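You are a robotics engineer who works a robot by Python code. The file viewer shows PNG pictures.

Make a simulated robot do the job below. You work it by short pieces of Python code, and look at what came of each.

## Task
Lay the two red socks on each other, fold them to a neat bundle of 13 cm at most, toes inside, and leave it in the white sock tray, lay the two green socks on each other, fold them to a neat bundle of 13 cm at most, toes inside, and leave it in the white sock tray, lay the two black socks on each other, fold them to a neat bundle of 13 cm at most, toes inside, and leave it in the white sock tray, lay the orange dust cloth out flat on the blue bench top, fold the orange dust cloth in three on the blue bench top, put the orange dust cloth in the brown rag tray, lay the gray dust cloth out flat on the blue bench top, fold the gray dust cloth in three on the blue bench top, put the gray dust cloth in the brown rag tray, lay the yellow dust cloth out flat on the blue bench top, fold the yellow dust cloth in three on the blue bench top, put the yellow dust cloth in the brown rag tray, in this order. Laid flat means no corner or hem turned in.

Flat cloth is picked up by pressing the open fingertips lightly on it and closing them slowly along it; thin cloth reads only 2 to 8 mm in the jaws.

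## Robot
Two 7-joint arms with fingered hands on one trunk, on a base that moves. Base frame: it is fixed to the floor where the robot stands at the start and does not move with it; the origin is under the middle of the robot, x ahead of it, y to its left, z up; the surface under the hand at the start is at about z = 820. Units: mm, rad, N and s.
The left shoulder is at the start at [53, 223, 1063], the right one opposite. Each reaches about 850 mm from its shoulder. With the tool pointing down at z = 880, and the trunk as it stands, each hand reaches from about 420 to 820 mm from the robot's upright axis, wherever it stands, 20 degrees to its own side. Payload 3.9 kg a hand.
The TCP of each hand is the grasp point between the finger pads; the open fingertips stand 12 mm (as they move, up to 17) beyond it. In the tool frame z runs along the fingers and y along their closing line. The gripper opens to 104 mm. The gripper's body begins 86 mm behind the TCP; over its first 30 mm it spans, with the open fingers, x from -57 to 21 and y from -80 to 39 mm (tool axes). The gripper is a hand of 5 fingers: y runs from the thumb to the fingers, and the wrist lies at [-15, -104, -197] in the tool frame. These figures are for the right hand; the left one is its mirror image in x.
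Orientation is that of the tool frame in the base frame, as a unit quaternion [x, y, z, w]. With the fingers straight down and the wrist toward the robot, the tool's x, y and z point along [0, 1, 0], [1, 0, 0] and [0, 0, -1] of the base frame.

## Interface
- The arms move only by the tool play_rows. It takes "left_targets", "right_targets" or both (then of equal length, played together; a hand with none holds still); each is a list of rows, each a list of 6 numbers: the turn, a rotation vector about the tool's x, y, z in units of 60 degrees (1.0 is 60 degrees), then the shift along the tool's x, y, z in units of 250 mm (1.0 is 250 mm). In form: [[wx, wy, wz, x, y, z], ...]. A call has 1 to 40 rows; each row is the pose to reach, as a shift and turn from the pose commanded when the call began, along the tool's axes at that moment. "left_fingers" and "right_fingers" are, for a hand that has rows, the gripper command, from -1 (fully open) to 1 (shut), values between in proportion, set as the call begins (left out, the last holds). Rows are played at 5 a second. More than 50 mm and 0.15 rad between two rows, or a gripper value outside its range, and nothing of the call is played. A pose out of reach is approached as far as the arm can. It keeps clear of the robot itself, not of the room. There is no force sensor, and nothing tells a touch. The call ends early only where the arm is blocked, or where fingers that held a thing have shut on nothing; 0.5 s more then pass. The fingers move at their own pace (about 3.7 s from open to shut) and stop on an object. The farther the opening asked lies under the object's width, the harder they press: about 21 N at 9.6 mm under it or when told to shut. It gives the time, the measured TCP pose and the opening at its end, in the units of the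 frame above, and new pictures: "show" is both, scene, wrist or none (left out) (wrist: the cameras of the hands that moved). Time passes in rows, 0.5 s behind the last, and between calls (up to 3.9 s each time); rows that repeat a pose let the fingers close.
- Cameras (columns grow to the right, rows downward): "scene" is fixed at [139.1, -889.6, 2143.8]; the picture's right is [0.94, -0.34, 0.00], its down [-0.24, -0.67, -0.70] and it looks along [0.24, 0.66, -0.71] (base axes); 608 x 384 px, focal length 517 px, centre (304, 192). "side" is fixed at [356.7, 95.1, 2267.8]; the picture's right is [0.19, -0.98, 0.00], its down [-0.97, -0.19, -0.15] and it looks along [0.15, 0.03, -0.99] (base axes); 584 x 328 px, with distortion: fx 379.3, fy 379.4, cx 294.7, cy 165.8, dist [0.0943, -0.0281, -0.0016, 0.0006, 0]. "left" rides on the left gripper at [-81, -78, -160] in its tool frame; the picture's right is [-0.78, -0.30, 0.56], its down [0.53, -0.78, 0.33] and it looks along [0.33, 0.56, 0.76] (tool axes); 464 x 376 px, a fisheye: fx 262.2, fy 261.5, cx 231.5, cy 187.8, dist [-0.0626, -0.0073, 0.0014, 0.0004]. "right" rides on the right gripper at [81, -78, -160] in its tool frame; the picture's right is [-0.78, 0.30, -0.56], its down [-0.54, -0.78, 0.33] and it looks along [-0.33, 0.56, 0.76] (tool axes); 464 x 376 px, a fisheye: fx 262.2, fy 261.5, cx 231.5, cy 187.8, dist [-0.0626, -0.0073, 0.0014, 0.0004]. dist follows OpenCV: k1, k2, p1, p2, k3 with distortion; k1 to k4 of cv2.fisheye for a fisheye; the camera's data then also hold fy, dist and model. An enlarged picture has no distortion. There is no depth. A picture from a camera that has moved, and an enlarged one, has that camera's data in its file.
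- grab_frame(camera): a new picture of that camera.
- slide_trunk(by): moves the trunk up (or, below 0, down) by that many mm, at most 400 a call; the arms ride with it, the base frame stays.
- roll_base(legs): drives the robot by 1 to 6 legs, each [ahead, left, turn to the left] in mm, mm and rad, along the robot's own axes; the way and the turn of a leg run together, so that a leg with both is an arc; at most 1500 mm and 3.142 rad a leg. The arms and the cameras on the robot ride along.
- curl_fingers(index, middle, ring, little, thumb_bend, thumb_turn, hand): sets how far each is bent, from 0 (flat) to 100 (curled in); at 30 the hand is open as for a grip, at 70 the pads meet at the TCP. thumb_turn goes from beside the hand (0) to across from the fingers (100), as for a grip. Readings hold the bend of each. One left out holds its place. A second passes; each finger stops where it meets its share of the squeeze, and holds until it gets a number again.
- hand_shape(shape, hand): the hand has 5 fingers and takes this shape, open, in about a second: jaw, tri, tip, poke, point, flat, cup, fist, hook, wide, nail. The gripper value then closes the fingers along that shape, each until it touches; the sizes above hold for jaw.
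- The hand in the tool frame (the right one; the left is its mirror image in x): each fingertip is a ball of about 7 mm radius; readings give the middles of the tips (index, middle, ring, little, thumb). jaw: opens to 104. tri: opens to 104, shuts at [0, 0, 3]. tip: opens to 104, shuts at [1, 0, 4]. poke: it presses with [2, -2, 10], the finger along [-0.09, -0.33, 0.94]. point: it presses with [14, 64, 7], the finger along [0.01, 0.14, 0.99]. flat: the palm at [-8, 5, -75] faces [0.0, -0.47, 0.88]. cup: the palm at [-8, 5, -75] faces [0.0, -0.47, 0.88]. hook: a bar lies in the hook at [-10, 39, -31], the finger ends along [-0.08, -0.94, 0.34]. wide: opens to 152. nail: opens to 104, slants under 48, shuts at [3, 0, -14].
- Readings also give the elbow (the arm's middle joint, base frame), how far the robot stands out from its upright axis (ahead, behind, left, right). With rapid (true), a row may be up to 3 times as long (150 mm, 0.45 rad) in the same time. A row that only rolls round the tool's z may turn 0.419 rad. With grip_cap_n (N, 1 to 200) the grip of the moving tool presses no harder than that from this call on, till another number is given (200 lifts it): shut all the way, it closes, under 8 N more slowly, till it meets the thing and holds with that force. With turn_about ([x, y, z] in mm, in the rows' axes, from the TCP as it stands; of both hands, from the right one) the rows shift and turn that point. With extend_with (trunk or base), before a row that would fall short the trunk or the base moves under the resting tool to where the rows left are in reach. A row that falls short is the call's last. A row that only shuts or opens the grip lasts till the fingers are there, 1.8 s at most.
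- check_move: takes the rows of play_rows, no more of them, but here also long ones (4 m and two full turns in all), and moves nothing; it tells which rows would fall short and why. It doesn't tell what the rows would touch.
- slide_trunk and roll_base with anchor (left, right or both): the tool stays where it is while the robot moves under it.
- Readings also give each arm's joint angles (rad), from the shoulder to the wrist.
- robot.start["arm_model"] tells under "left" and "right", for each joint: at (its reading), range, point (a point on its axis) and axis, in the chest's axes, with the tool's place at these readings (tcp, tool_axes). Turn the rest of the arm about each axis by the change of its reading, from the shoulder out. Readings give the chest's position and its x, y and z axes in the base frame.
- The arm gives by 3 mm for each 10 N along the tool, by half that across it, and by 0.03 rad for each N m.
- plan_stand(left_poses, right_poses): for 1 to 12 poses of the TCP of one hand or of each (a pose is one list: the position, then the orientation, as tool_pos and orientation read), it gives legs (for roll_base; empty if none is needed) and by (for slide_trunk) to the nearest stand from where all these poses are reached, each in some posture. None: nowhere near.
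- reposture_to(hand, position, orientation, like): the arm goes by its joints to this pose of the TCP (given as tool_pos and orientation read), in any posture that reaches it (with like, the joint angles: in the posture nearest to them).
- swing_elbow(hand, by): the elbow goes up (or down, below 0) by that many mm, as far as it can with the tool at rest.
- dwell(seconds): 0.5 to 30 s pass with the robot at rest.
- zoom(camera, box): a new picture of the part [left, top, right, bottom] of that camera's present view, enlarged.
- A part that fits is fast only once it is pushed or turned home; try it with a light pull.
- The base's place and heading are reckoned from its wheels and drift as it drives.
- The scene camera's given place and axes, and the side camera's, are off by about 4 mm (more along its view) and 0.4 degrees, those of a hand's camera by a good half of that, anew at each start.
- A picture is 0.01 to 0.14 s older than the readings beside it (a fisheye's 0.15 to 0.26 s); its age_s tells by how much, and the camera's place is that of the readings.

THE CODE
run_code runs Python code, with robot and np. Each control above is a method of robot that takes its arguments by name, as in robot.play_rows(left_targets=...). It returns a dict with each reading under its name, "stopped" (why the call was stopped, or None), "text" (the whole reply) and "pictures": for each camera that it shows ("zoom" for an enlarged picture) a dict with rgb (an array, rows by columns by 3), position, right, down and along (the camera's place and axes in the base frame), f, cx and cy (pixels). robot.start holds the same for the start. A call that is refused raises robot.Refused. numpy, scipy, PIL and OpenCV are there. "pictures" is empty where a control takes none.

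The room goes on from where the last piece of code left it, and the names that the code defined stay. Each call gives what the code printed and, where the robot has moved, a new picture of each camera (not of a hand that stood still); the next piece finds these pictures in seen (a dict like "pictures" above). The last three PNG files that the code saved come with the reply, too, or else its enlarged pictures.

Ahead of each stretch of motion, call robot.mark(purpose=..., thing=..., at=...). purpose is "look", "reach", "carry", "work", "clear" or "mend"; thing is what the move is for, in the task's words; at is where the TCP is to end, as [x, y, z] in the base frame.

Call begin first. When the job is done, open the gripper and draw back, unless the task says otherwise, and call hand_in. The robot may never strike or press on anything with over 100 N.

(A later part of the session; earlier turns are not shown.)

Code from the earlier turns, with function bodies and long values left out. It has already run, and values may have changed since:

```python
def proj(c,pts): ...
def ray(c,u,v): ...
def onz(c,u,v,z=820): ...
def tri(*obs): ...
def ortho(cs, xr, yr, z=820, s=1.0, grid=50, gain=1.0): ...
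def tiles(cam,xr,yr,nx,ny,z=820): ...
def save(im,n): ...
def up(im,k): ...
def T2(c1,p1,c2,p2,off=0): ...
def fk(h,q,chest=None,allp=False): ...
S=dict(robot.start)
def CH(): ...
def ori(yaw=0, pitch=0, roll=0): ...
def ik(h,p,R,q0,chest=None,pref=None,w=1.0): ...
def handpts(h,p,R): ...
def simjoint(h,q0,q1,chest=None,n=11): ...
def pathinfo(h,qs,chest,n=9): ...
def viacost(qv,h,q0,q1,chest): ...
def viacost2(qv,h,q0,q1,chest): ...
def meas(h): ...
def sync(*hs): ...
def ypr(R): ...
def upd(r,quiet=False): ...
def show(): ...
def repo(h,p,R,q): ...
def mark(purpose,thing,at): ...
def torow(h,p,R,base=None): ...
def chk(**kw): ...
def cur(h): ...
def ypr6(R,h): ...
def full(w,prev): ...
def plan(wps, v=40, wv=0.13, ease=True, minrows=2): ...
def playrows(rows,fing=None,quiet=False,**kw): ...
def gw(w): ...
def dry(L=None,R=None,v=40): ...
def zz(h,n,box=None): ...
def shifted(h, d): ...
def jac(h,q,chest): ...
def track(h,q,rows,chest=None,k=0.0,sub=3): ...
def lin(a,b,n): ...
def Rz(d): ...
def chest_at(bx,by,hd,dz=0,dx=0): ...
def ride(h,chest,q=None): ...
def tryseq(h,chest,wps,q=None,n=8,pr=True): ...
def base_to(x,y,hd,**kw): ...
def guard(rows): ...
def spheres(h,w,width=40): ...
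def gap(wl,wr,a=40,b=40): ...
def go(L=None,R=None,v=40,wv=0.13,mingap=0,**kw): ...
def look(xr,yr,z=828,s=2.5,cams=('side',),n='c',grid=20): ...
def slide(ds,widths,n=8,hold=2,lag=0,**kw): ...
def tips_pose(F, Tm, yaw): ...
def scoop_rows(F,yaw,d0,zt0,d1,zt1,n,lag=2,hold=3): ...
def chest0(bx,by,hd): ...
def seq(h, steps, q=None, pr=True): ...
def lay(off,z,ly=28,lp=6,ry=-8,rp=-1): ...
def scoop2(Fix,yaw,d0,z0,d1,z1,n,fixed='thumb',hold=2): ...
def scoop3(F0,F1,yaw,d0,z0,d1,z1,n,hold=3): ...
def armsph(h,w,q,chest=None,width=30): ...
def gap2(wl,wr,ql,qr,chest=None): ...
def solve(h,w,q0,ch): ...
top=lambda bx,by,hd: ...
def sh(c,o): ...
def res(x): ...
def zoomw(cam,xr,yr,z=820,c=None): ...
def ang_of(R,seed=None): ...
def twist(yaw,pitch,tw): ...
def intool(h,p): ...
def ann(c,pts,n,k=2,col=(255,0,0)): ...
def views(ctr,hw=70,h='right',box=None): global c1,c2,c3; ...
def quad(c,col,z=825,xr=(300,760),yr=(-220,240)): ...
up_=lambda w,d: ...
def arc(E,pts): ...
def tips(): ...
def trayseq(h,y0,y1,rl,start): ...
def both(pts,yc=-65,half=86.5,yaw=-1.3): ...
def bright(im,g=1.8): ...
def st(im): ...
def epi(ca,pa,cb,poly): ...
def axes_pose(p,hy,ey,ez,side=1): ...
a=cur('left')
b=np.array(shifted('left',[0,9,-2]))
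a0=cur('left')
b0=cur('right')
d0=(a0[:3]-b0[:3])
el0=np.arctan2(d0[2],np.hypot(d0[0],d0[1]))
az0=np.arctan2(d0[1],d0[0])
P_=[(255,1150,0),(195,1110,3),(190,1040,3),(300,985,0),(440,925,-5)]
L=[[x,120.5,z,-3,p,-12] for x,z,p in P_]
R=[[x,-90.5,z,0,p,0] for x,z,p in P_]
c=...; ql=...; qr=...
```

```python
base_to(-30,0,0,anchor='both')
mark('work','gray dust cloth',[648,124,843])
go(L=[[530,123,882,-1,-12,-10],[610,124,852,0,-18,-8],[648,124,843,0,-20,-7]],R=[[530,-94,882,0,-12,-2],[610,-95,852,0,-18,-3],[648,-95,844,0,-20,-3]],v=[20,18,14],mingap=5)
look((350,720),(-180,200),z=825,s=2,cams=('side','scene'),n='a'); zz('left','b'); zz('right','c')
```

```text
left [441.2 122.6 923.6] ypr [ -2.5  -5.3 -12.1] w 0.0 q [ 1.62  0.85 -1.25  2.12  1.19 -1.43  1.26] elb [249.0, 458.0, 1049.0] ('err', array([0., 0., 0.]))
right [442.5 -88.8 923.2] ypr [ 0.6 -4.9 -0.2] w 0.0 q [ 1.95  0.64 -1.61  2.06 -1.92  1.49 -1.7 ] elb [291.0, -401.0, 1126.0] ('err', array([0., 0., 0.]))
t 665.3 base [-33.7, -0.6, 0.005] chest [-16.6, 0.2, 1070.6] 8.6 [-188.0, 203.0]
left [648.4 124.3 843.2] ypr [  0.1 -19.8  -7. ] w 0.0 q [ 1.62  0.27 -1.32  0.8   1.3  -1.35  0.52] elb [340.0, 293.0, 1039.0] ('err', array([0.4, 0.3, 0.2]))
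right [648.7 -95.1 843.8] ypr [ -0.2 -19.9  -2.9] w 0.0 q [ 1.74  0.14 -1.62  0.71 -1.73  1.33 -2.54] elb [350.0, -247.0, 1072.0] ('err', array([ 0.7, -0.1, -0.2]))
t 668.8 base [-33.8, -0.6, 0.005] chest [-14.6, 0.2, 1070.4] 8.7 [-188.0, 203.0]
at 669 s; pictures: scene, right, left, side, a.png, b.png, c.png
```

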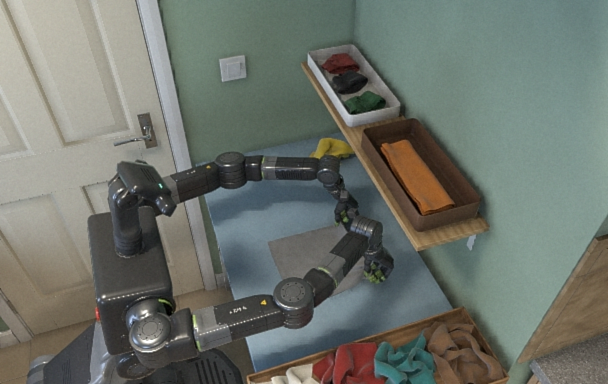

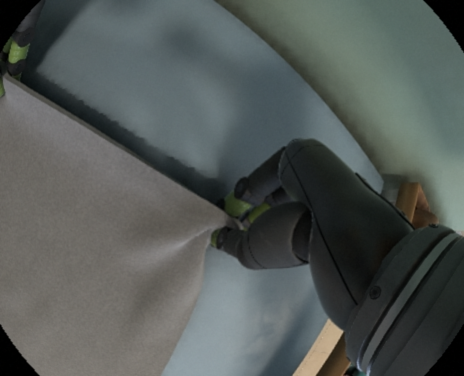

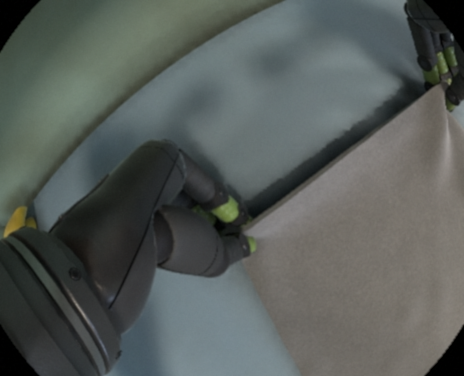

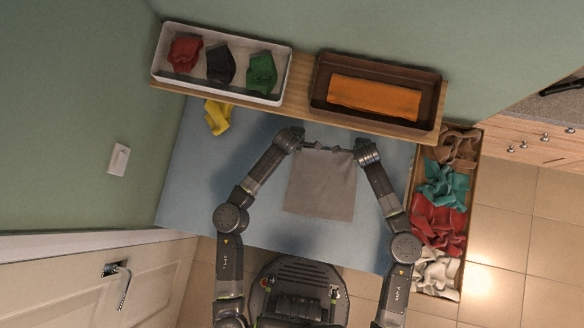

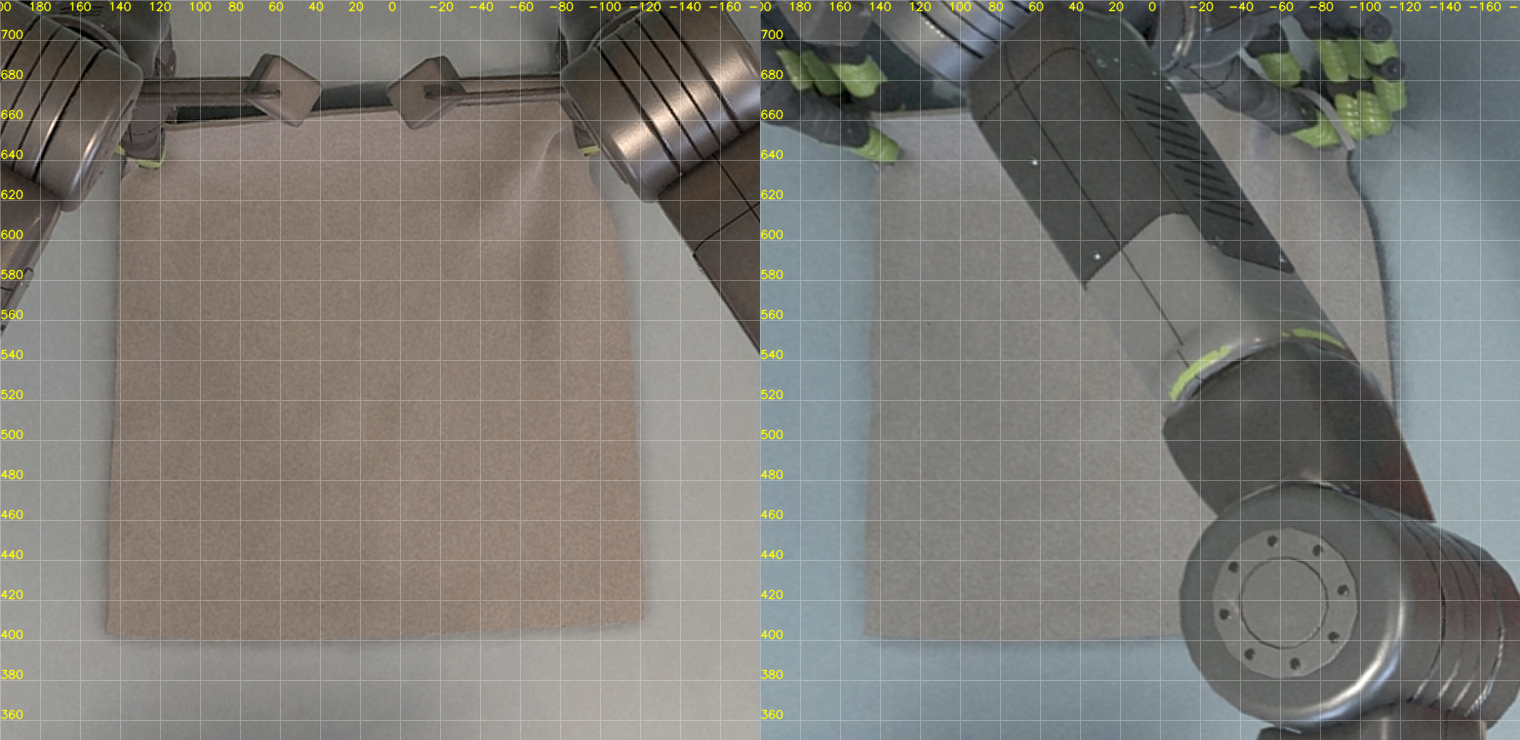

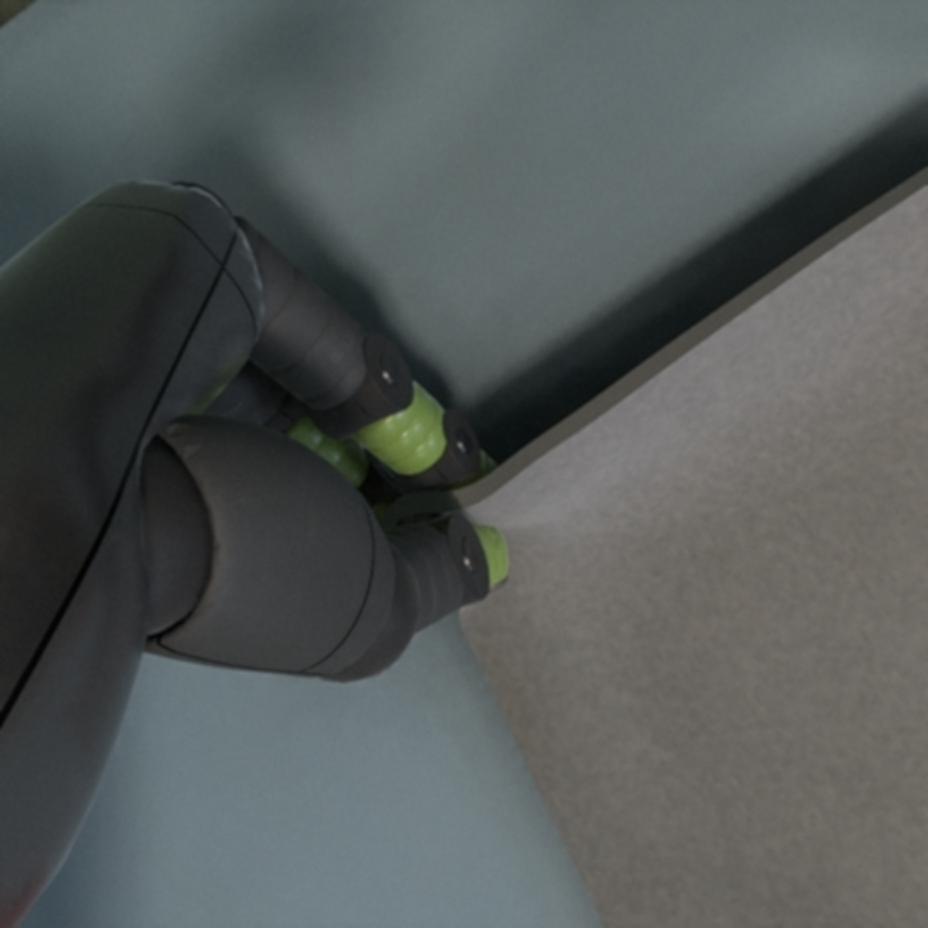

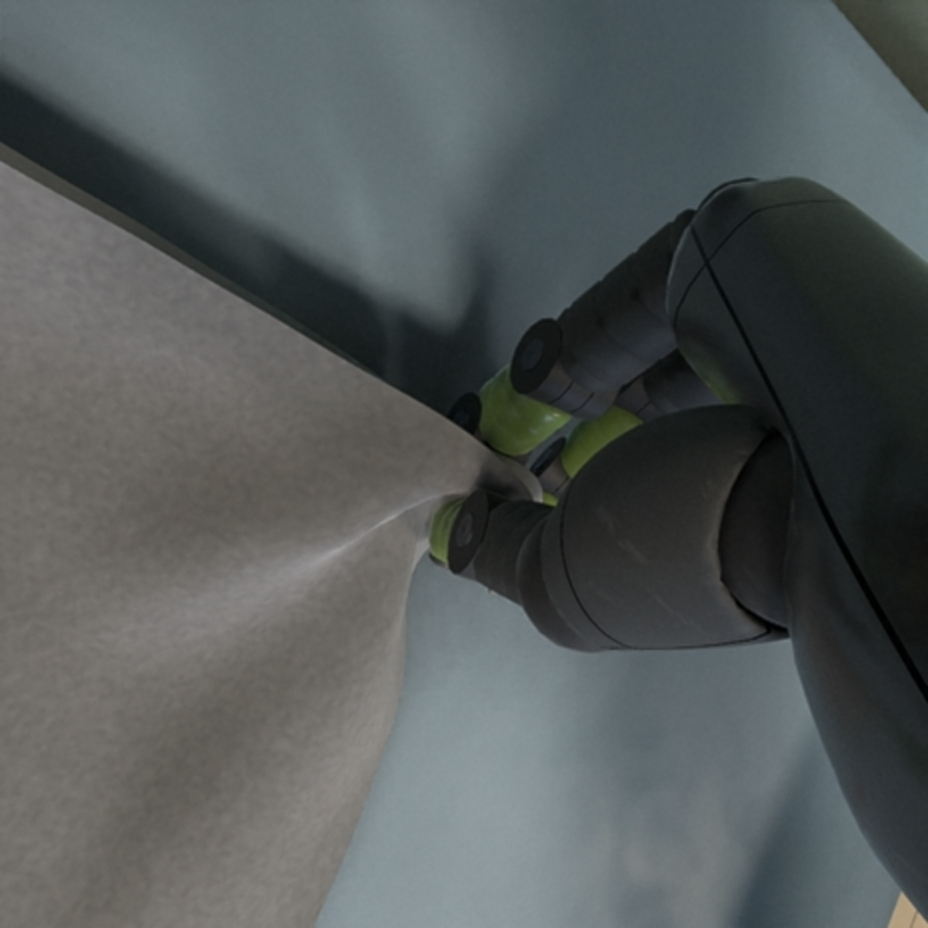

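```python
mark('clear','gray dust cloth',[500,145,915])
go(L=[[663,130,843,0,-19,-6],[670,135,862,0,-15,-4]],R=[[663,-103,844,0,-19,-3],[670,-108,862,0,-15,-2]],v=4,wl=36,wr=36,quiet=True)
go(L=[[640,145,900,0,-8,-2],[500,145,915,0,0,0]],R=[[640,-120,900,0,-8,0],[500,-130,915,0,0,0]],v=[20,30],wv=0.11,wl=40,wr=40,mingap=15)
look((350,730),(-180,200),z=825,s=2,cams=('side','scene'),n='a'); look((350,730),(-180,200),z=825,s=2,cams=('left','right'),n='b')
```

```text
left [500.1 145.  914.7] ypr [ 0.2  0.1 -0.1] w 39.6 q [ 1.69  0.75 -1.38  1.97  1.01 -1.5   1.2 ] elb [272.0, 433.0, 1063.0] ('err', array([ 0.1,  0. , -0.3]))
right [ 501.1 -130.1  914.8] ypr [-0.2  0.   0. ] w 40.3 q [ 1.91  0.73 -1.65  1.96 -2.04  1.37 -1.83] elb [277.0, -424.0, 1113.0] ('err', array([ 1.1, -0.1, -0.2]))
t 674.1 base [-33.8, -0.6, 0.005] chest [-16.4, -0.0, 1071.4] 8.6 [-188.0, 203.0]
at 674 s; pictures: scene, right, left, side, a.png, b.png
```

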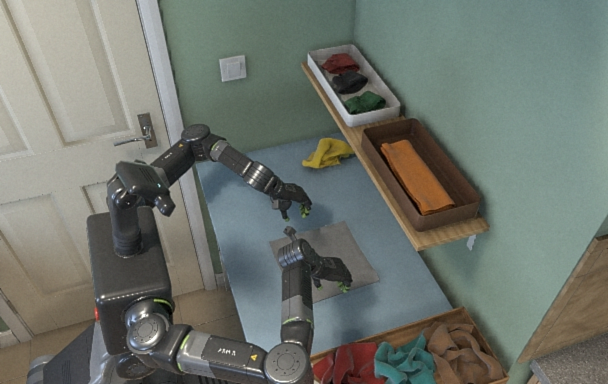

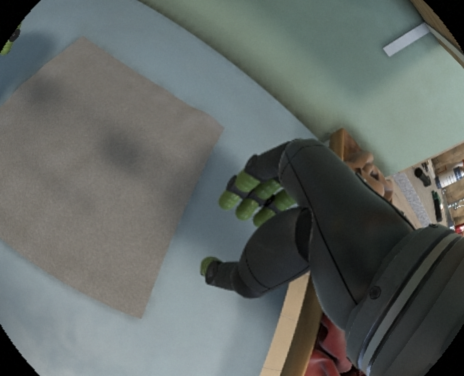

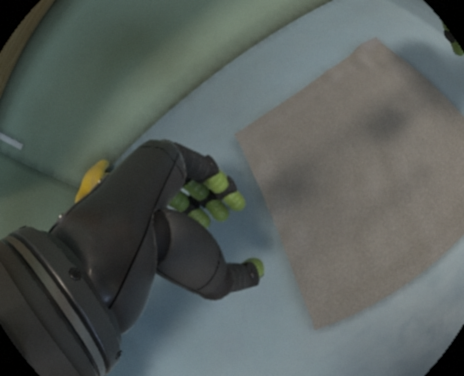

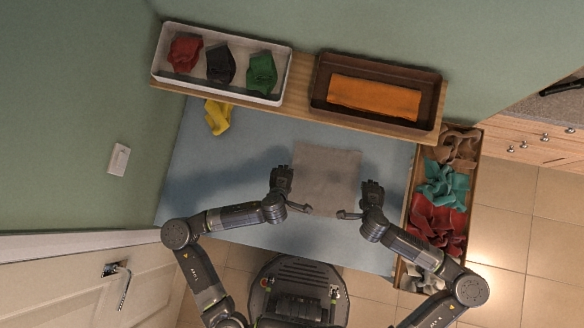

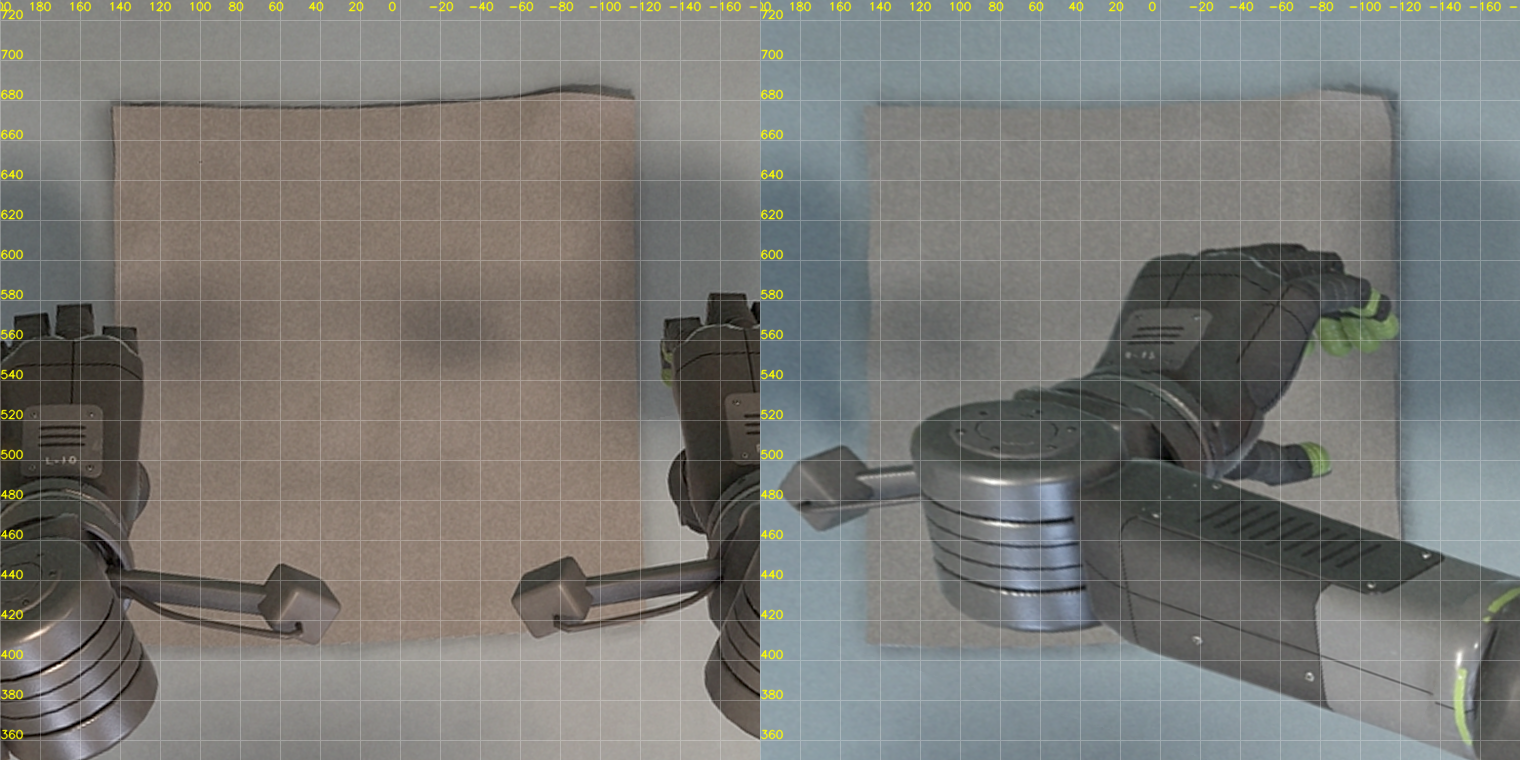

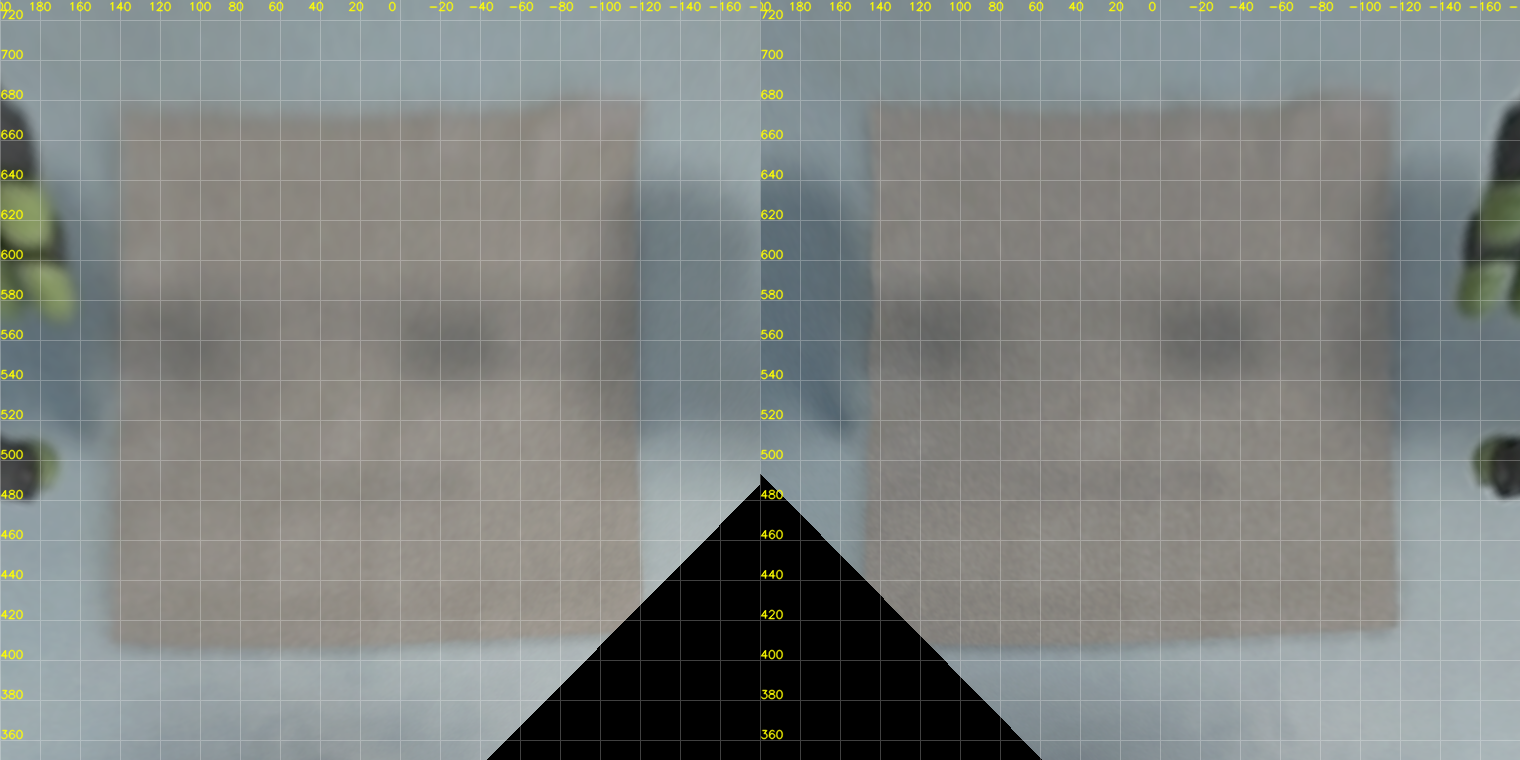

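```python
yw=1.5; u=np.array([np.cos(np.radians(yw)),np.sin(np.radians(yw)),0])
EL=np.array([406,123,830.]); ER=np.array([413,-98,830.])
SL=scoop3(EL+42*u,EL+41*u+[0,0,.3],yw,53,827.6,20,829.6,7); SR=scoop3(ER+42*u,ER+41*u+[0,0,.3],yw,53,827.6,20,829.6,7)
print(gap(SL[0],SR[0]))
mark('reach','gray dust cloth',SL[0,:3].round().tolist())
go(L=[up_(SL[0],32),SL[0]],R=[up_(SR[0],32),SR[0]],v=[25,8],wl=39,wr=39,hold=1,mingap=3)
tips(); zz('left','a'); zz('right','b')
```

```text
7.119942351865845
left [421.7 123.4 833.4] ypr [1.6 2.8 0. ] w 39.9 q [ 1.53  0.76 -1.51  2.27  0.73 -1.57  1.52] elb [266.0, 435.0, 1020.0] ('err', array([ 0.4, -0. ,  1.1]))
right [429.3 -97.  833.4] ypr [ 1.3  2.6 -0. ] w 39.9 q [ 1.78  0.68 -1.78  2.23 -2.34  1.42 -1.5 ] elb [290.0, -412.0, 1076.0] ('err', array([1. , 0.6, 1.1]))
t 676.8 base [-33.8, -0.6, 0.005] chest [-17.2, -0.1, 1070.4] 8.6 [-188.0, 203.0]
left [[448.3, 118.4, 830.7], [449.0, 134.5, 830.6], [448.0, 151.7, 835.0], [448.8, 167.4, 846.8], [395.0, 122.4, 829.5]]
right [[456.1, -90.4, 830.9], [456.0, -108.0, 832.0], [457.6, -123.7, 834.3], [458.5, -139.2, 847.4], [402.5, -96.7, 828.2]]
at 677 s; pictures: scene, right, left, side, a.png, b.png
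```

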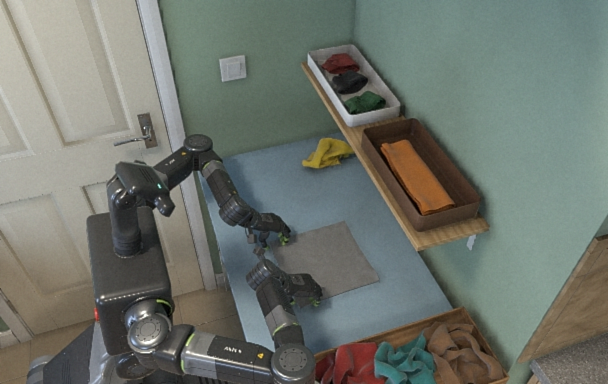

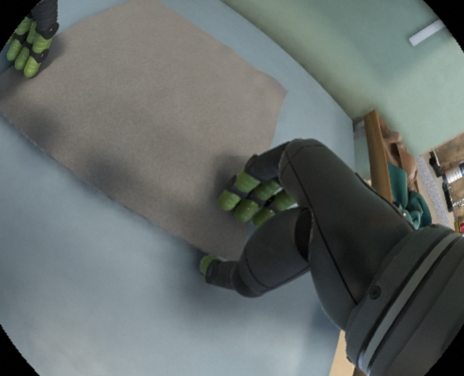

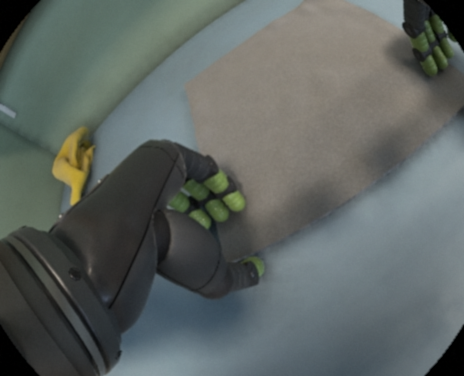

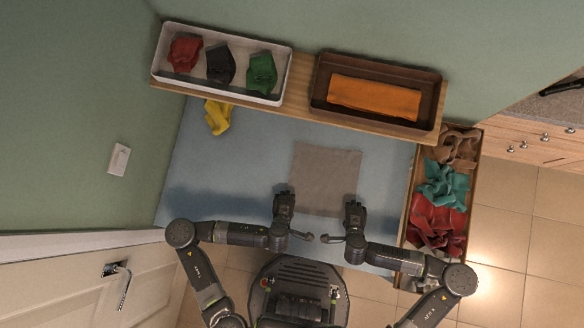

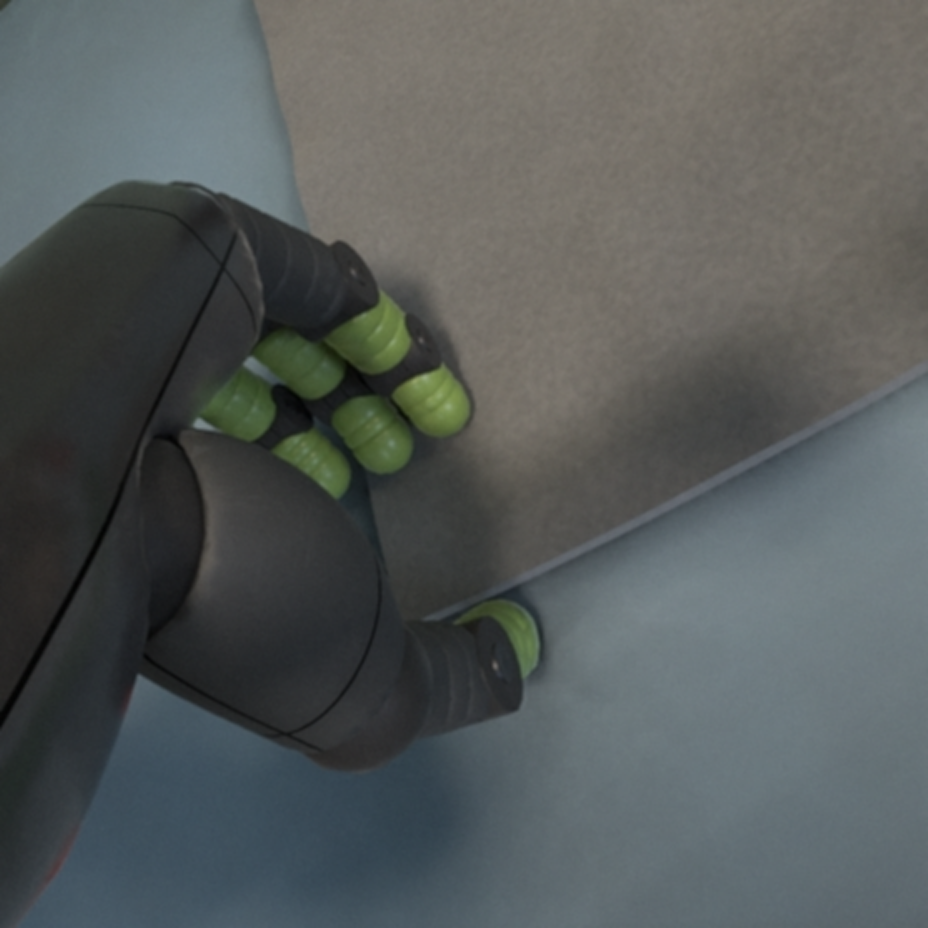

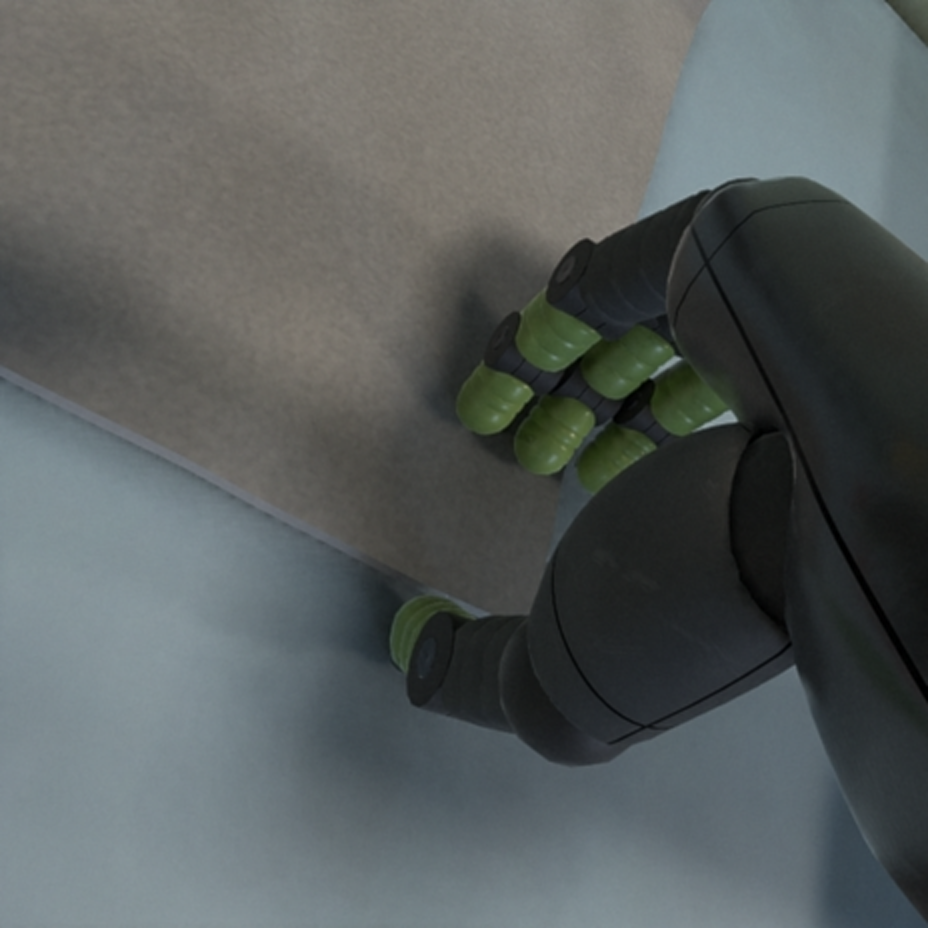

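```python
playrows({'left':SL[1:],'right':SR[1:]},{'left':1,'right':1})
print(S['left_fingertips'],S['right_fingertips'])
mark('work','gray dust cloth',[540,126,845])
a=cur('left'); b=cur('right')
go(L=[[*(a[:3]+2*u+[0,0,20]),yw,0,0]],R=[[*(b[:3]+2*u+[0,0,20]),yw,0,0]],v=8,mingap=3)
print(S['left_fingertips'],S['right_fingertips'])
zz('left','a'); zz('right','b')
```

```text
left [436.6 123.1 835.3] ypr [1.6 2.4 0.1] w 0.0 q [ 1.56  0.75 -1.52  2.22  0.75 -1.54  1.49] elb [269.0, 433.0, 1025.0] ('err', array([-0.3, -0.7,  1.9]))
right [444.7 -96.2 836.1] ypr [1.5 2.4 0.3] w 0.0 q [ 1.78  0.68 -1.77  2.17 -2.32  1.39 -1.54] elb [291.0, -411.0, 1078.0] ('err', array([0.8, 1. , 2.7]))
t 679.4 base [-33.8, -0.6, 0.005] chest [-18.0, -0.0, 1070.8] 8.5 [-188.0, 203.0]
[[-5.7, -1.2, 2.8], [10.7, 5.4, 3.5], [28.0, 0.4, 1.3], [42.7, 2.4, -12.1], [0.0, -6.2, 2.9]] [[8.5, 4.5, 5.0], [-11.1, 4.2, 4.4], [-26.2, 0.0, -0.5], [-43.2, 1.6, -12.5], [1.3, -10.2, 4.3]]
left [438.8 123.5 853.8] ypr [1.6 0.3 0.2] w 0.0 q [ 1.59  0.74 -1.48  2.19  0.85 -1.56  1.45] elb [272.0, 431.0, 1035.0] ('err', array([-0.1, -0.4,  0.4]))
right [446.9 -96.4 853.1] ypr [1.5 0.2 0.1] w 0.0 q [ 1.82  0.68 -1.73  2.15 -2.22  1.39 -1.6 ] elb [290.0, -411.0, 1089.0] ('err', array([ 1. ,  0.7, -0.3]))
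t 680.8 base [-33.7, -0.6, 0.005] chest [-16.4, 0.1, 1070.7] 8.6 [-188.0, 203.0]
[[-5.7, 2.2, 3.6], [10.5, 1.7, 3.5], [27.9, 2.7, 0.8], [42.2, 5.6, -12.1], [1.6, -2.4, 1.4]] [[5.8, 2.1, 4.3], [-11.7, 4.9, 3.8], [-27.5, -0.9, -0.2], [-43.2, 1.6, -12.5], [-0.9, -3.4, 2.6]]
at 681 s; pictures: scene, right, left, side, a.png, b.png
```

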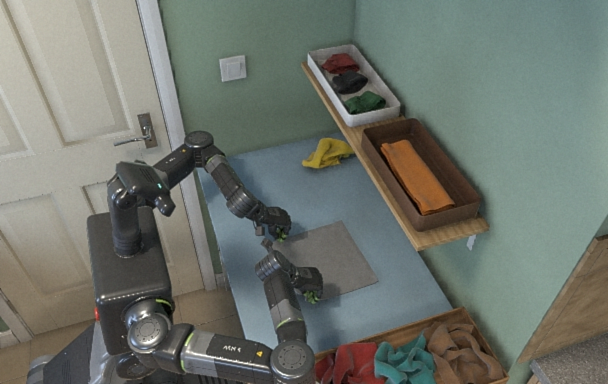

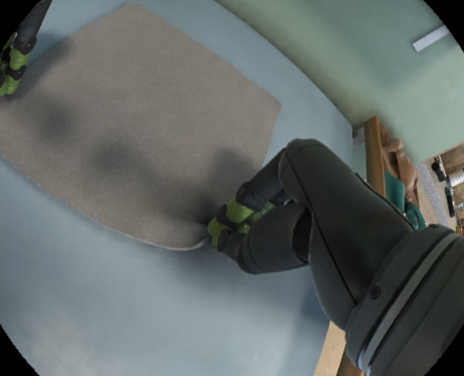

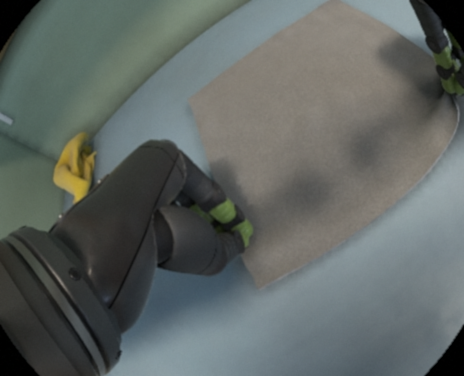

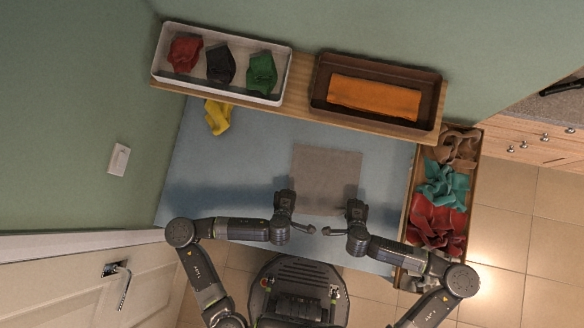

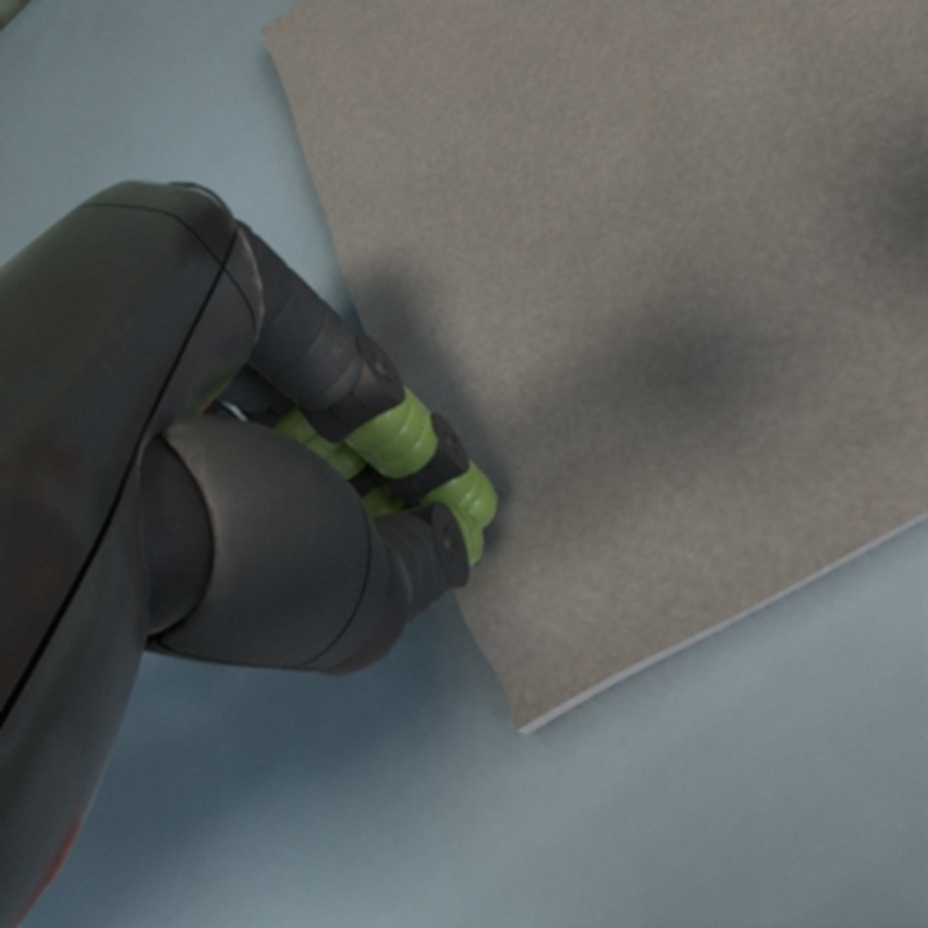

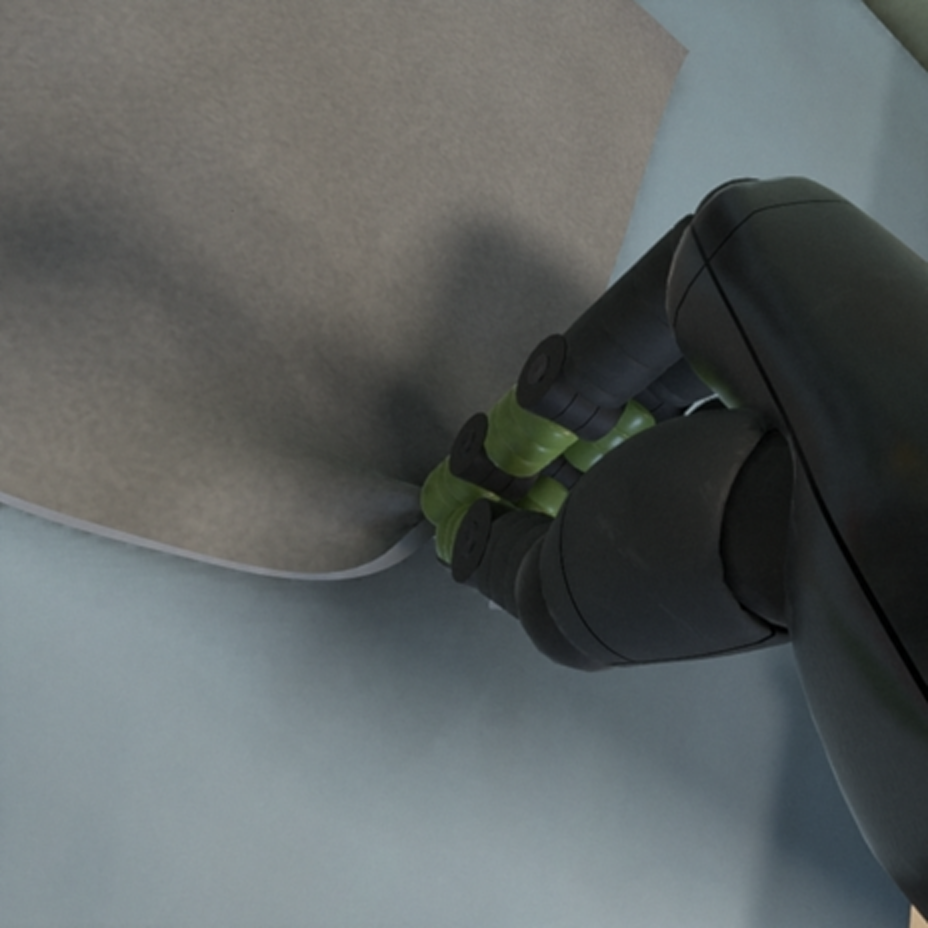

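```python
look((370,720),(-170,190),z=825,s=2,cams=('side','scene'),n='a'); look((370,720),(-170,190),z=825,s=2,cams=('left','right'),n='b')
c1=zoomw('scene',(400,480),(-140,-70),840); save(st(up(c1['rgb'],2)),'c')
```

```text
at 681 s; pictures: a.png, b.png, c.png
```

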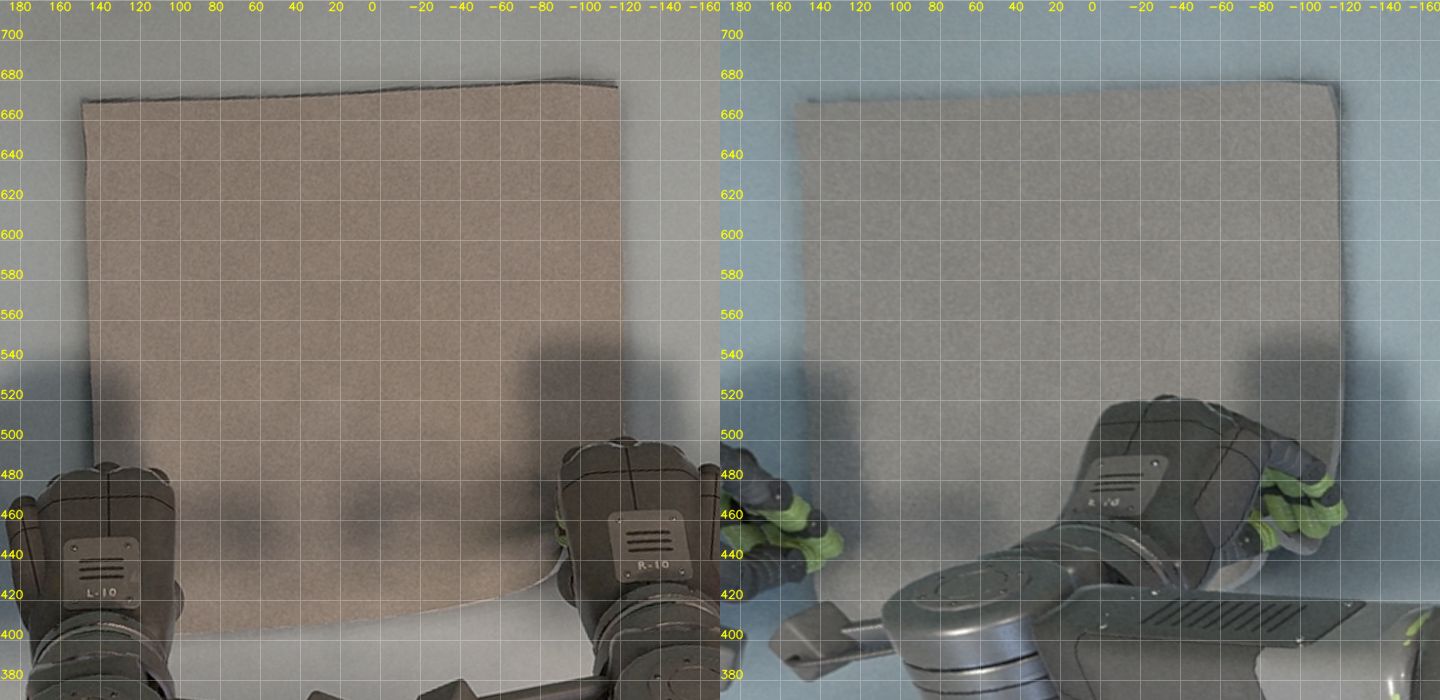

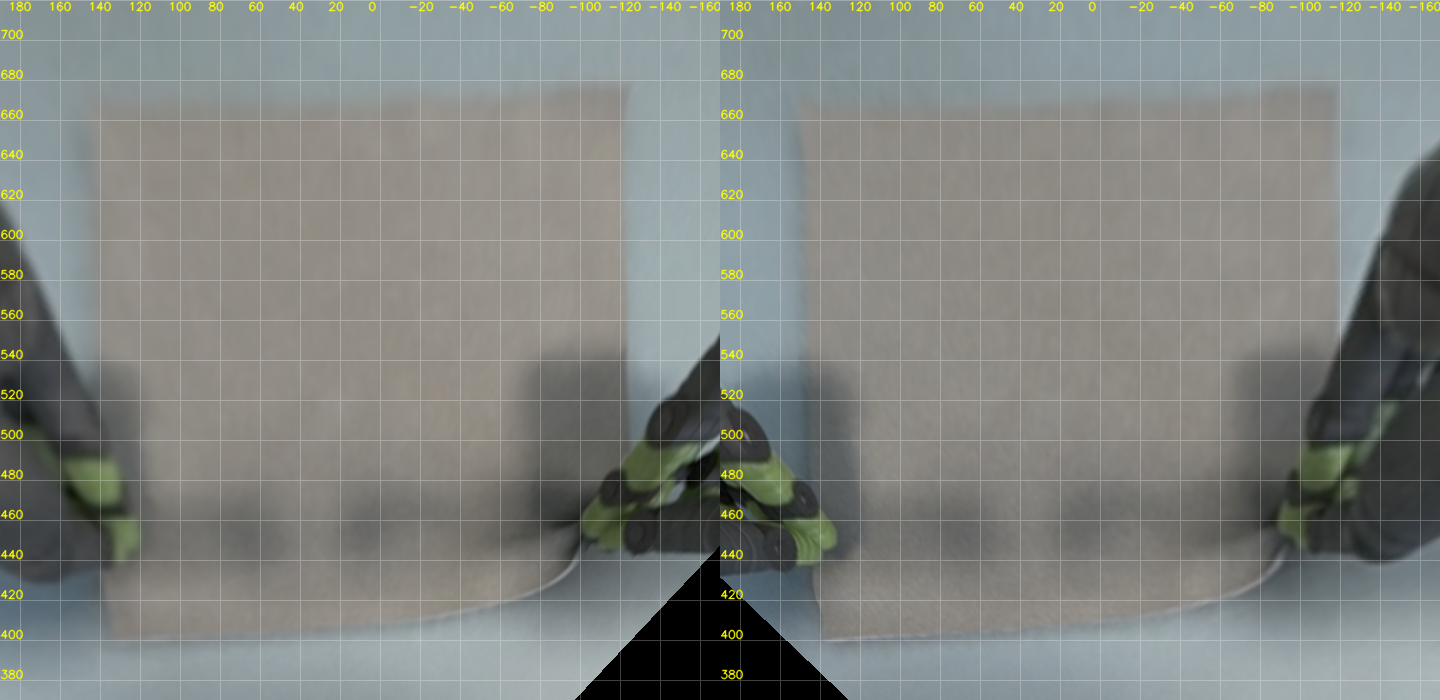

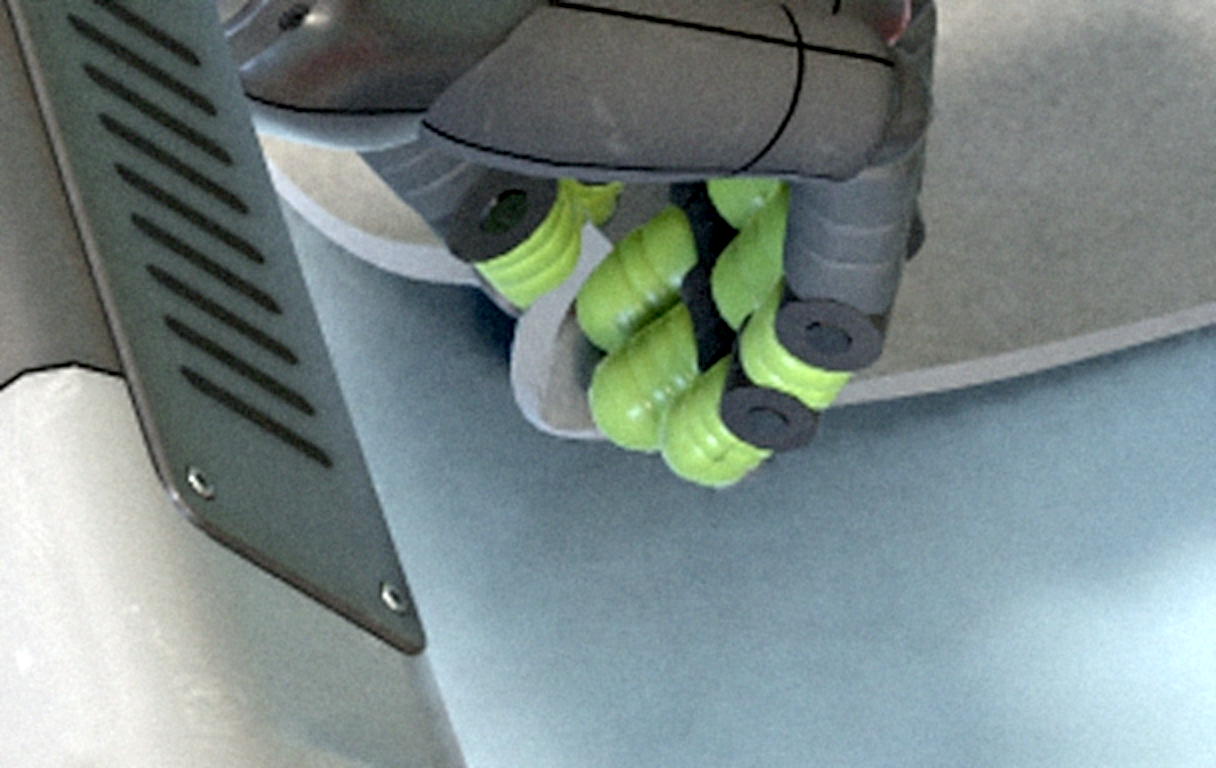

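```python
EL=np.array([399.5,120,830.5]); yl=-6; ul=np.array([np.cos(np.radians(yl)),np.sin(np.radians(yl)),0])
SL=scoop3(EL+48*ul,EL+47*ul+[0,0,0],yl,59,826.4,20,828.3,8); print(SL[[0,8]].round(1))
mark('mend','gray dust cloth',SL[0,:3].round().tolist())
go(L=[up_(SL[0],18),SL[0]],v=[3.5,5],wl=45,hold=1,mingap=3)
tips(); zz('left','a')
playrows({'left':SL[1:]},{'left':1})
print(S['left_fingertips']); zz('left','b')
```

```text
[[417.7 118.1 831.9  -6.    4.    0. ]
 [435.9 116.2 832.9  -6.    6.3   0. ]]
left [417.7 117.9 833.8] ypr [-5.8  3.9  0. ] w 45.9 q [ 1.53  0.8  -1.52  2.3   0.71 -1.47  1.42] elb [258.0, 444.0, 1021.0] ('err', array([ 0. , -0.2,  1.9]))
right [446.5 -96.9 853. ] ypr [ 1.5  0.2 -0. ] w 0.0 q [ 1.82  0.68 -1.73  2.15 -2.22  1.39 -1.6 ] elb [290.0, -411.0, 1089.0] ('err', array([ 0.6,  0.2, -0.4]))
t 683.7 base [-33.8, -0.5, 0.005] chest [-17.2, -0.0, 1070.8] 8.5 [-188.0, 203.0]
left [[446.2, 108.8, 831.9], [448.2, 125.7, 831.5], [451.0, 141.4, 835.7], [453.0, 156.9, 848.0], [387.1, 121.4, 828.6]]
right [[448.5, -91.0, 848.7], [451.7, -108.5, 849.2], [446.3, -124.4, 853.2], [449.2, -140.0, 865.5], [443.1, -97.9, 850.4]]
left [436.8 116.  835.2] ypr [-6.   6.3  0. ] w 0.0 q [ 1.52  0.79 -1.52  2.26  0.66 -1.44  1.4 ] elb [259.0, 443.0, 1019.0] ('err', array([ 0.9, -0.2,  2.3]))
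right [446.6 -96.9 853. ] ypr [1.5 0.2 0.1] w 0.0 q [ 1.82  0.68 -1.73  2.15 -2.22  1.39 -1.6 ] elb [290.0, -411.0, 1089.0] ('err', array([ 0.7,  0.2, -0.4]))
t 686.2 base [-33.8, -0.6, 0.005] chest [-17.0, -0.0, 1070.8] 8.6 [-188.0, 203.0]
[[-5.6, 4.0, 4.7], [12.0, 3.0, 3.9], [27.4, -0.3, 0.3], [43.0, 2.5, -11.8], [-0.7, -12.2, 4.5]]
at 686 s; pictures: scene, left, side, a.png, b.png
```

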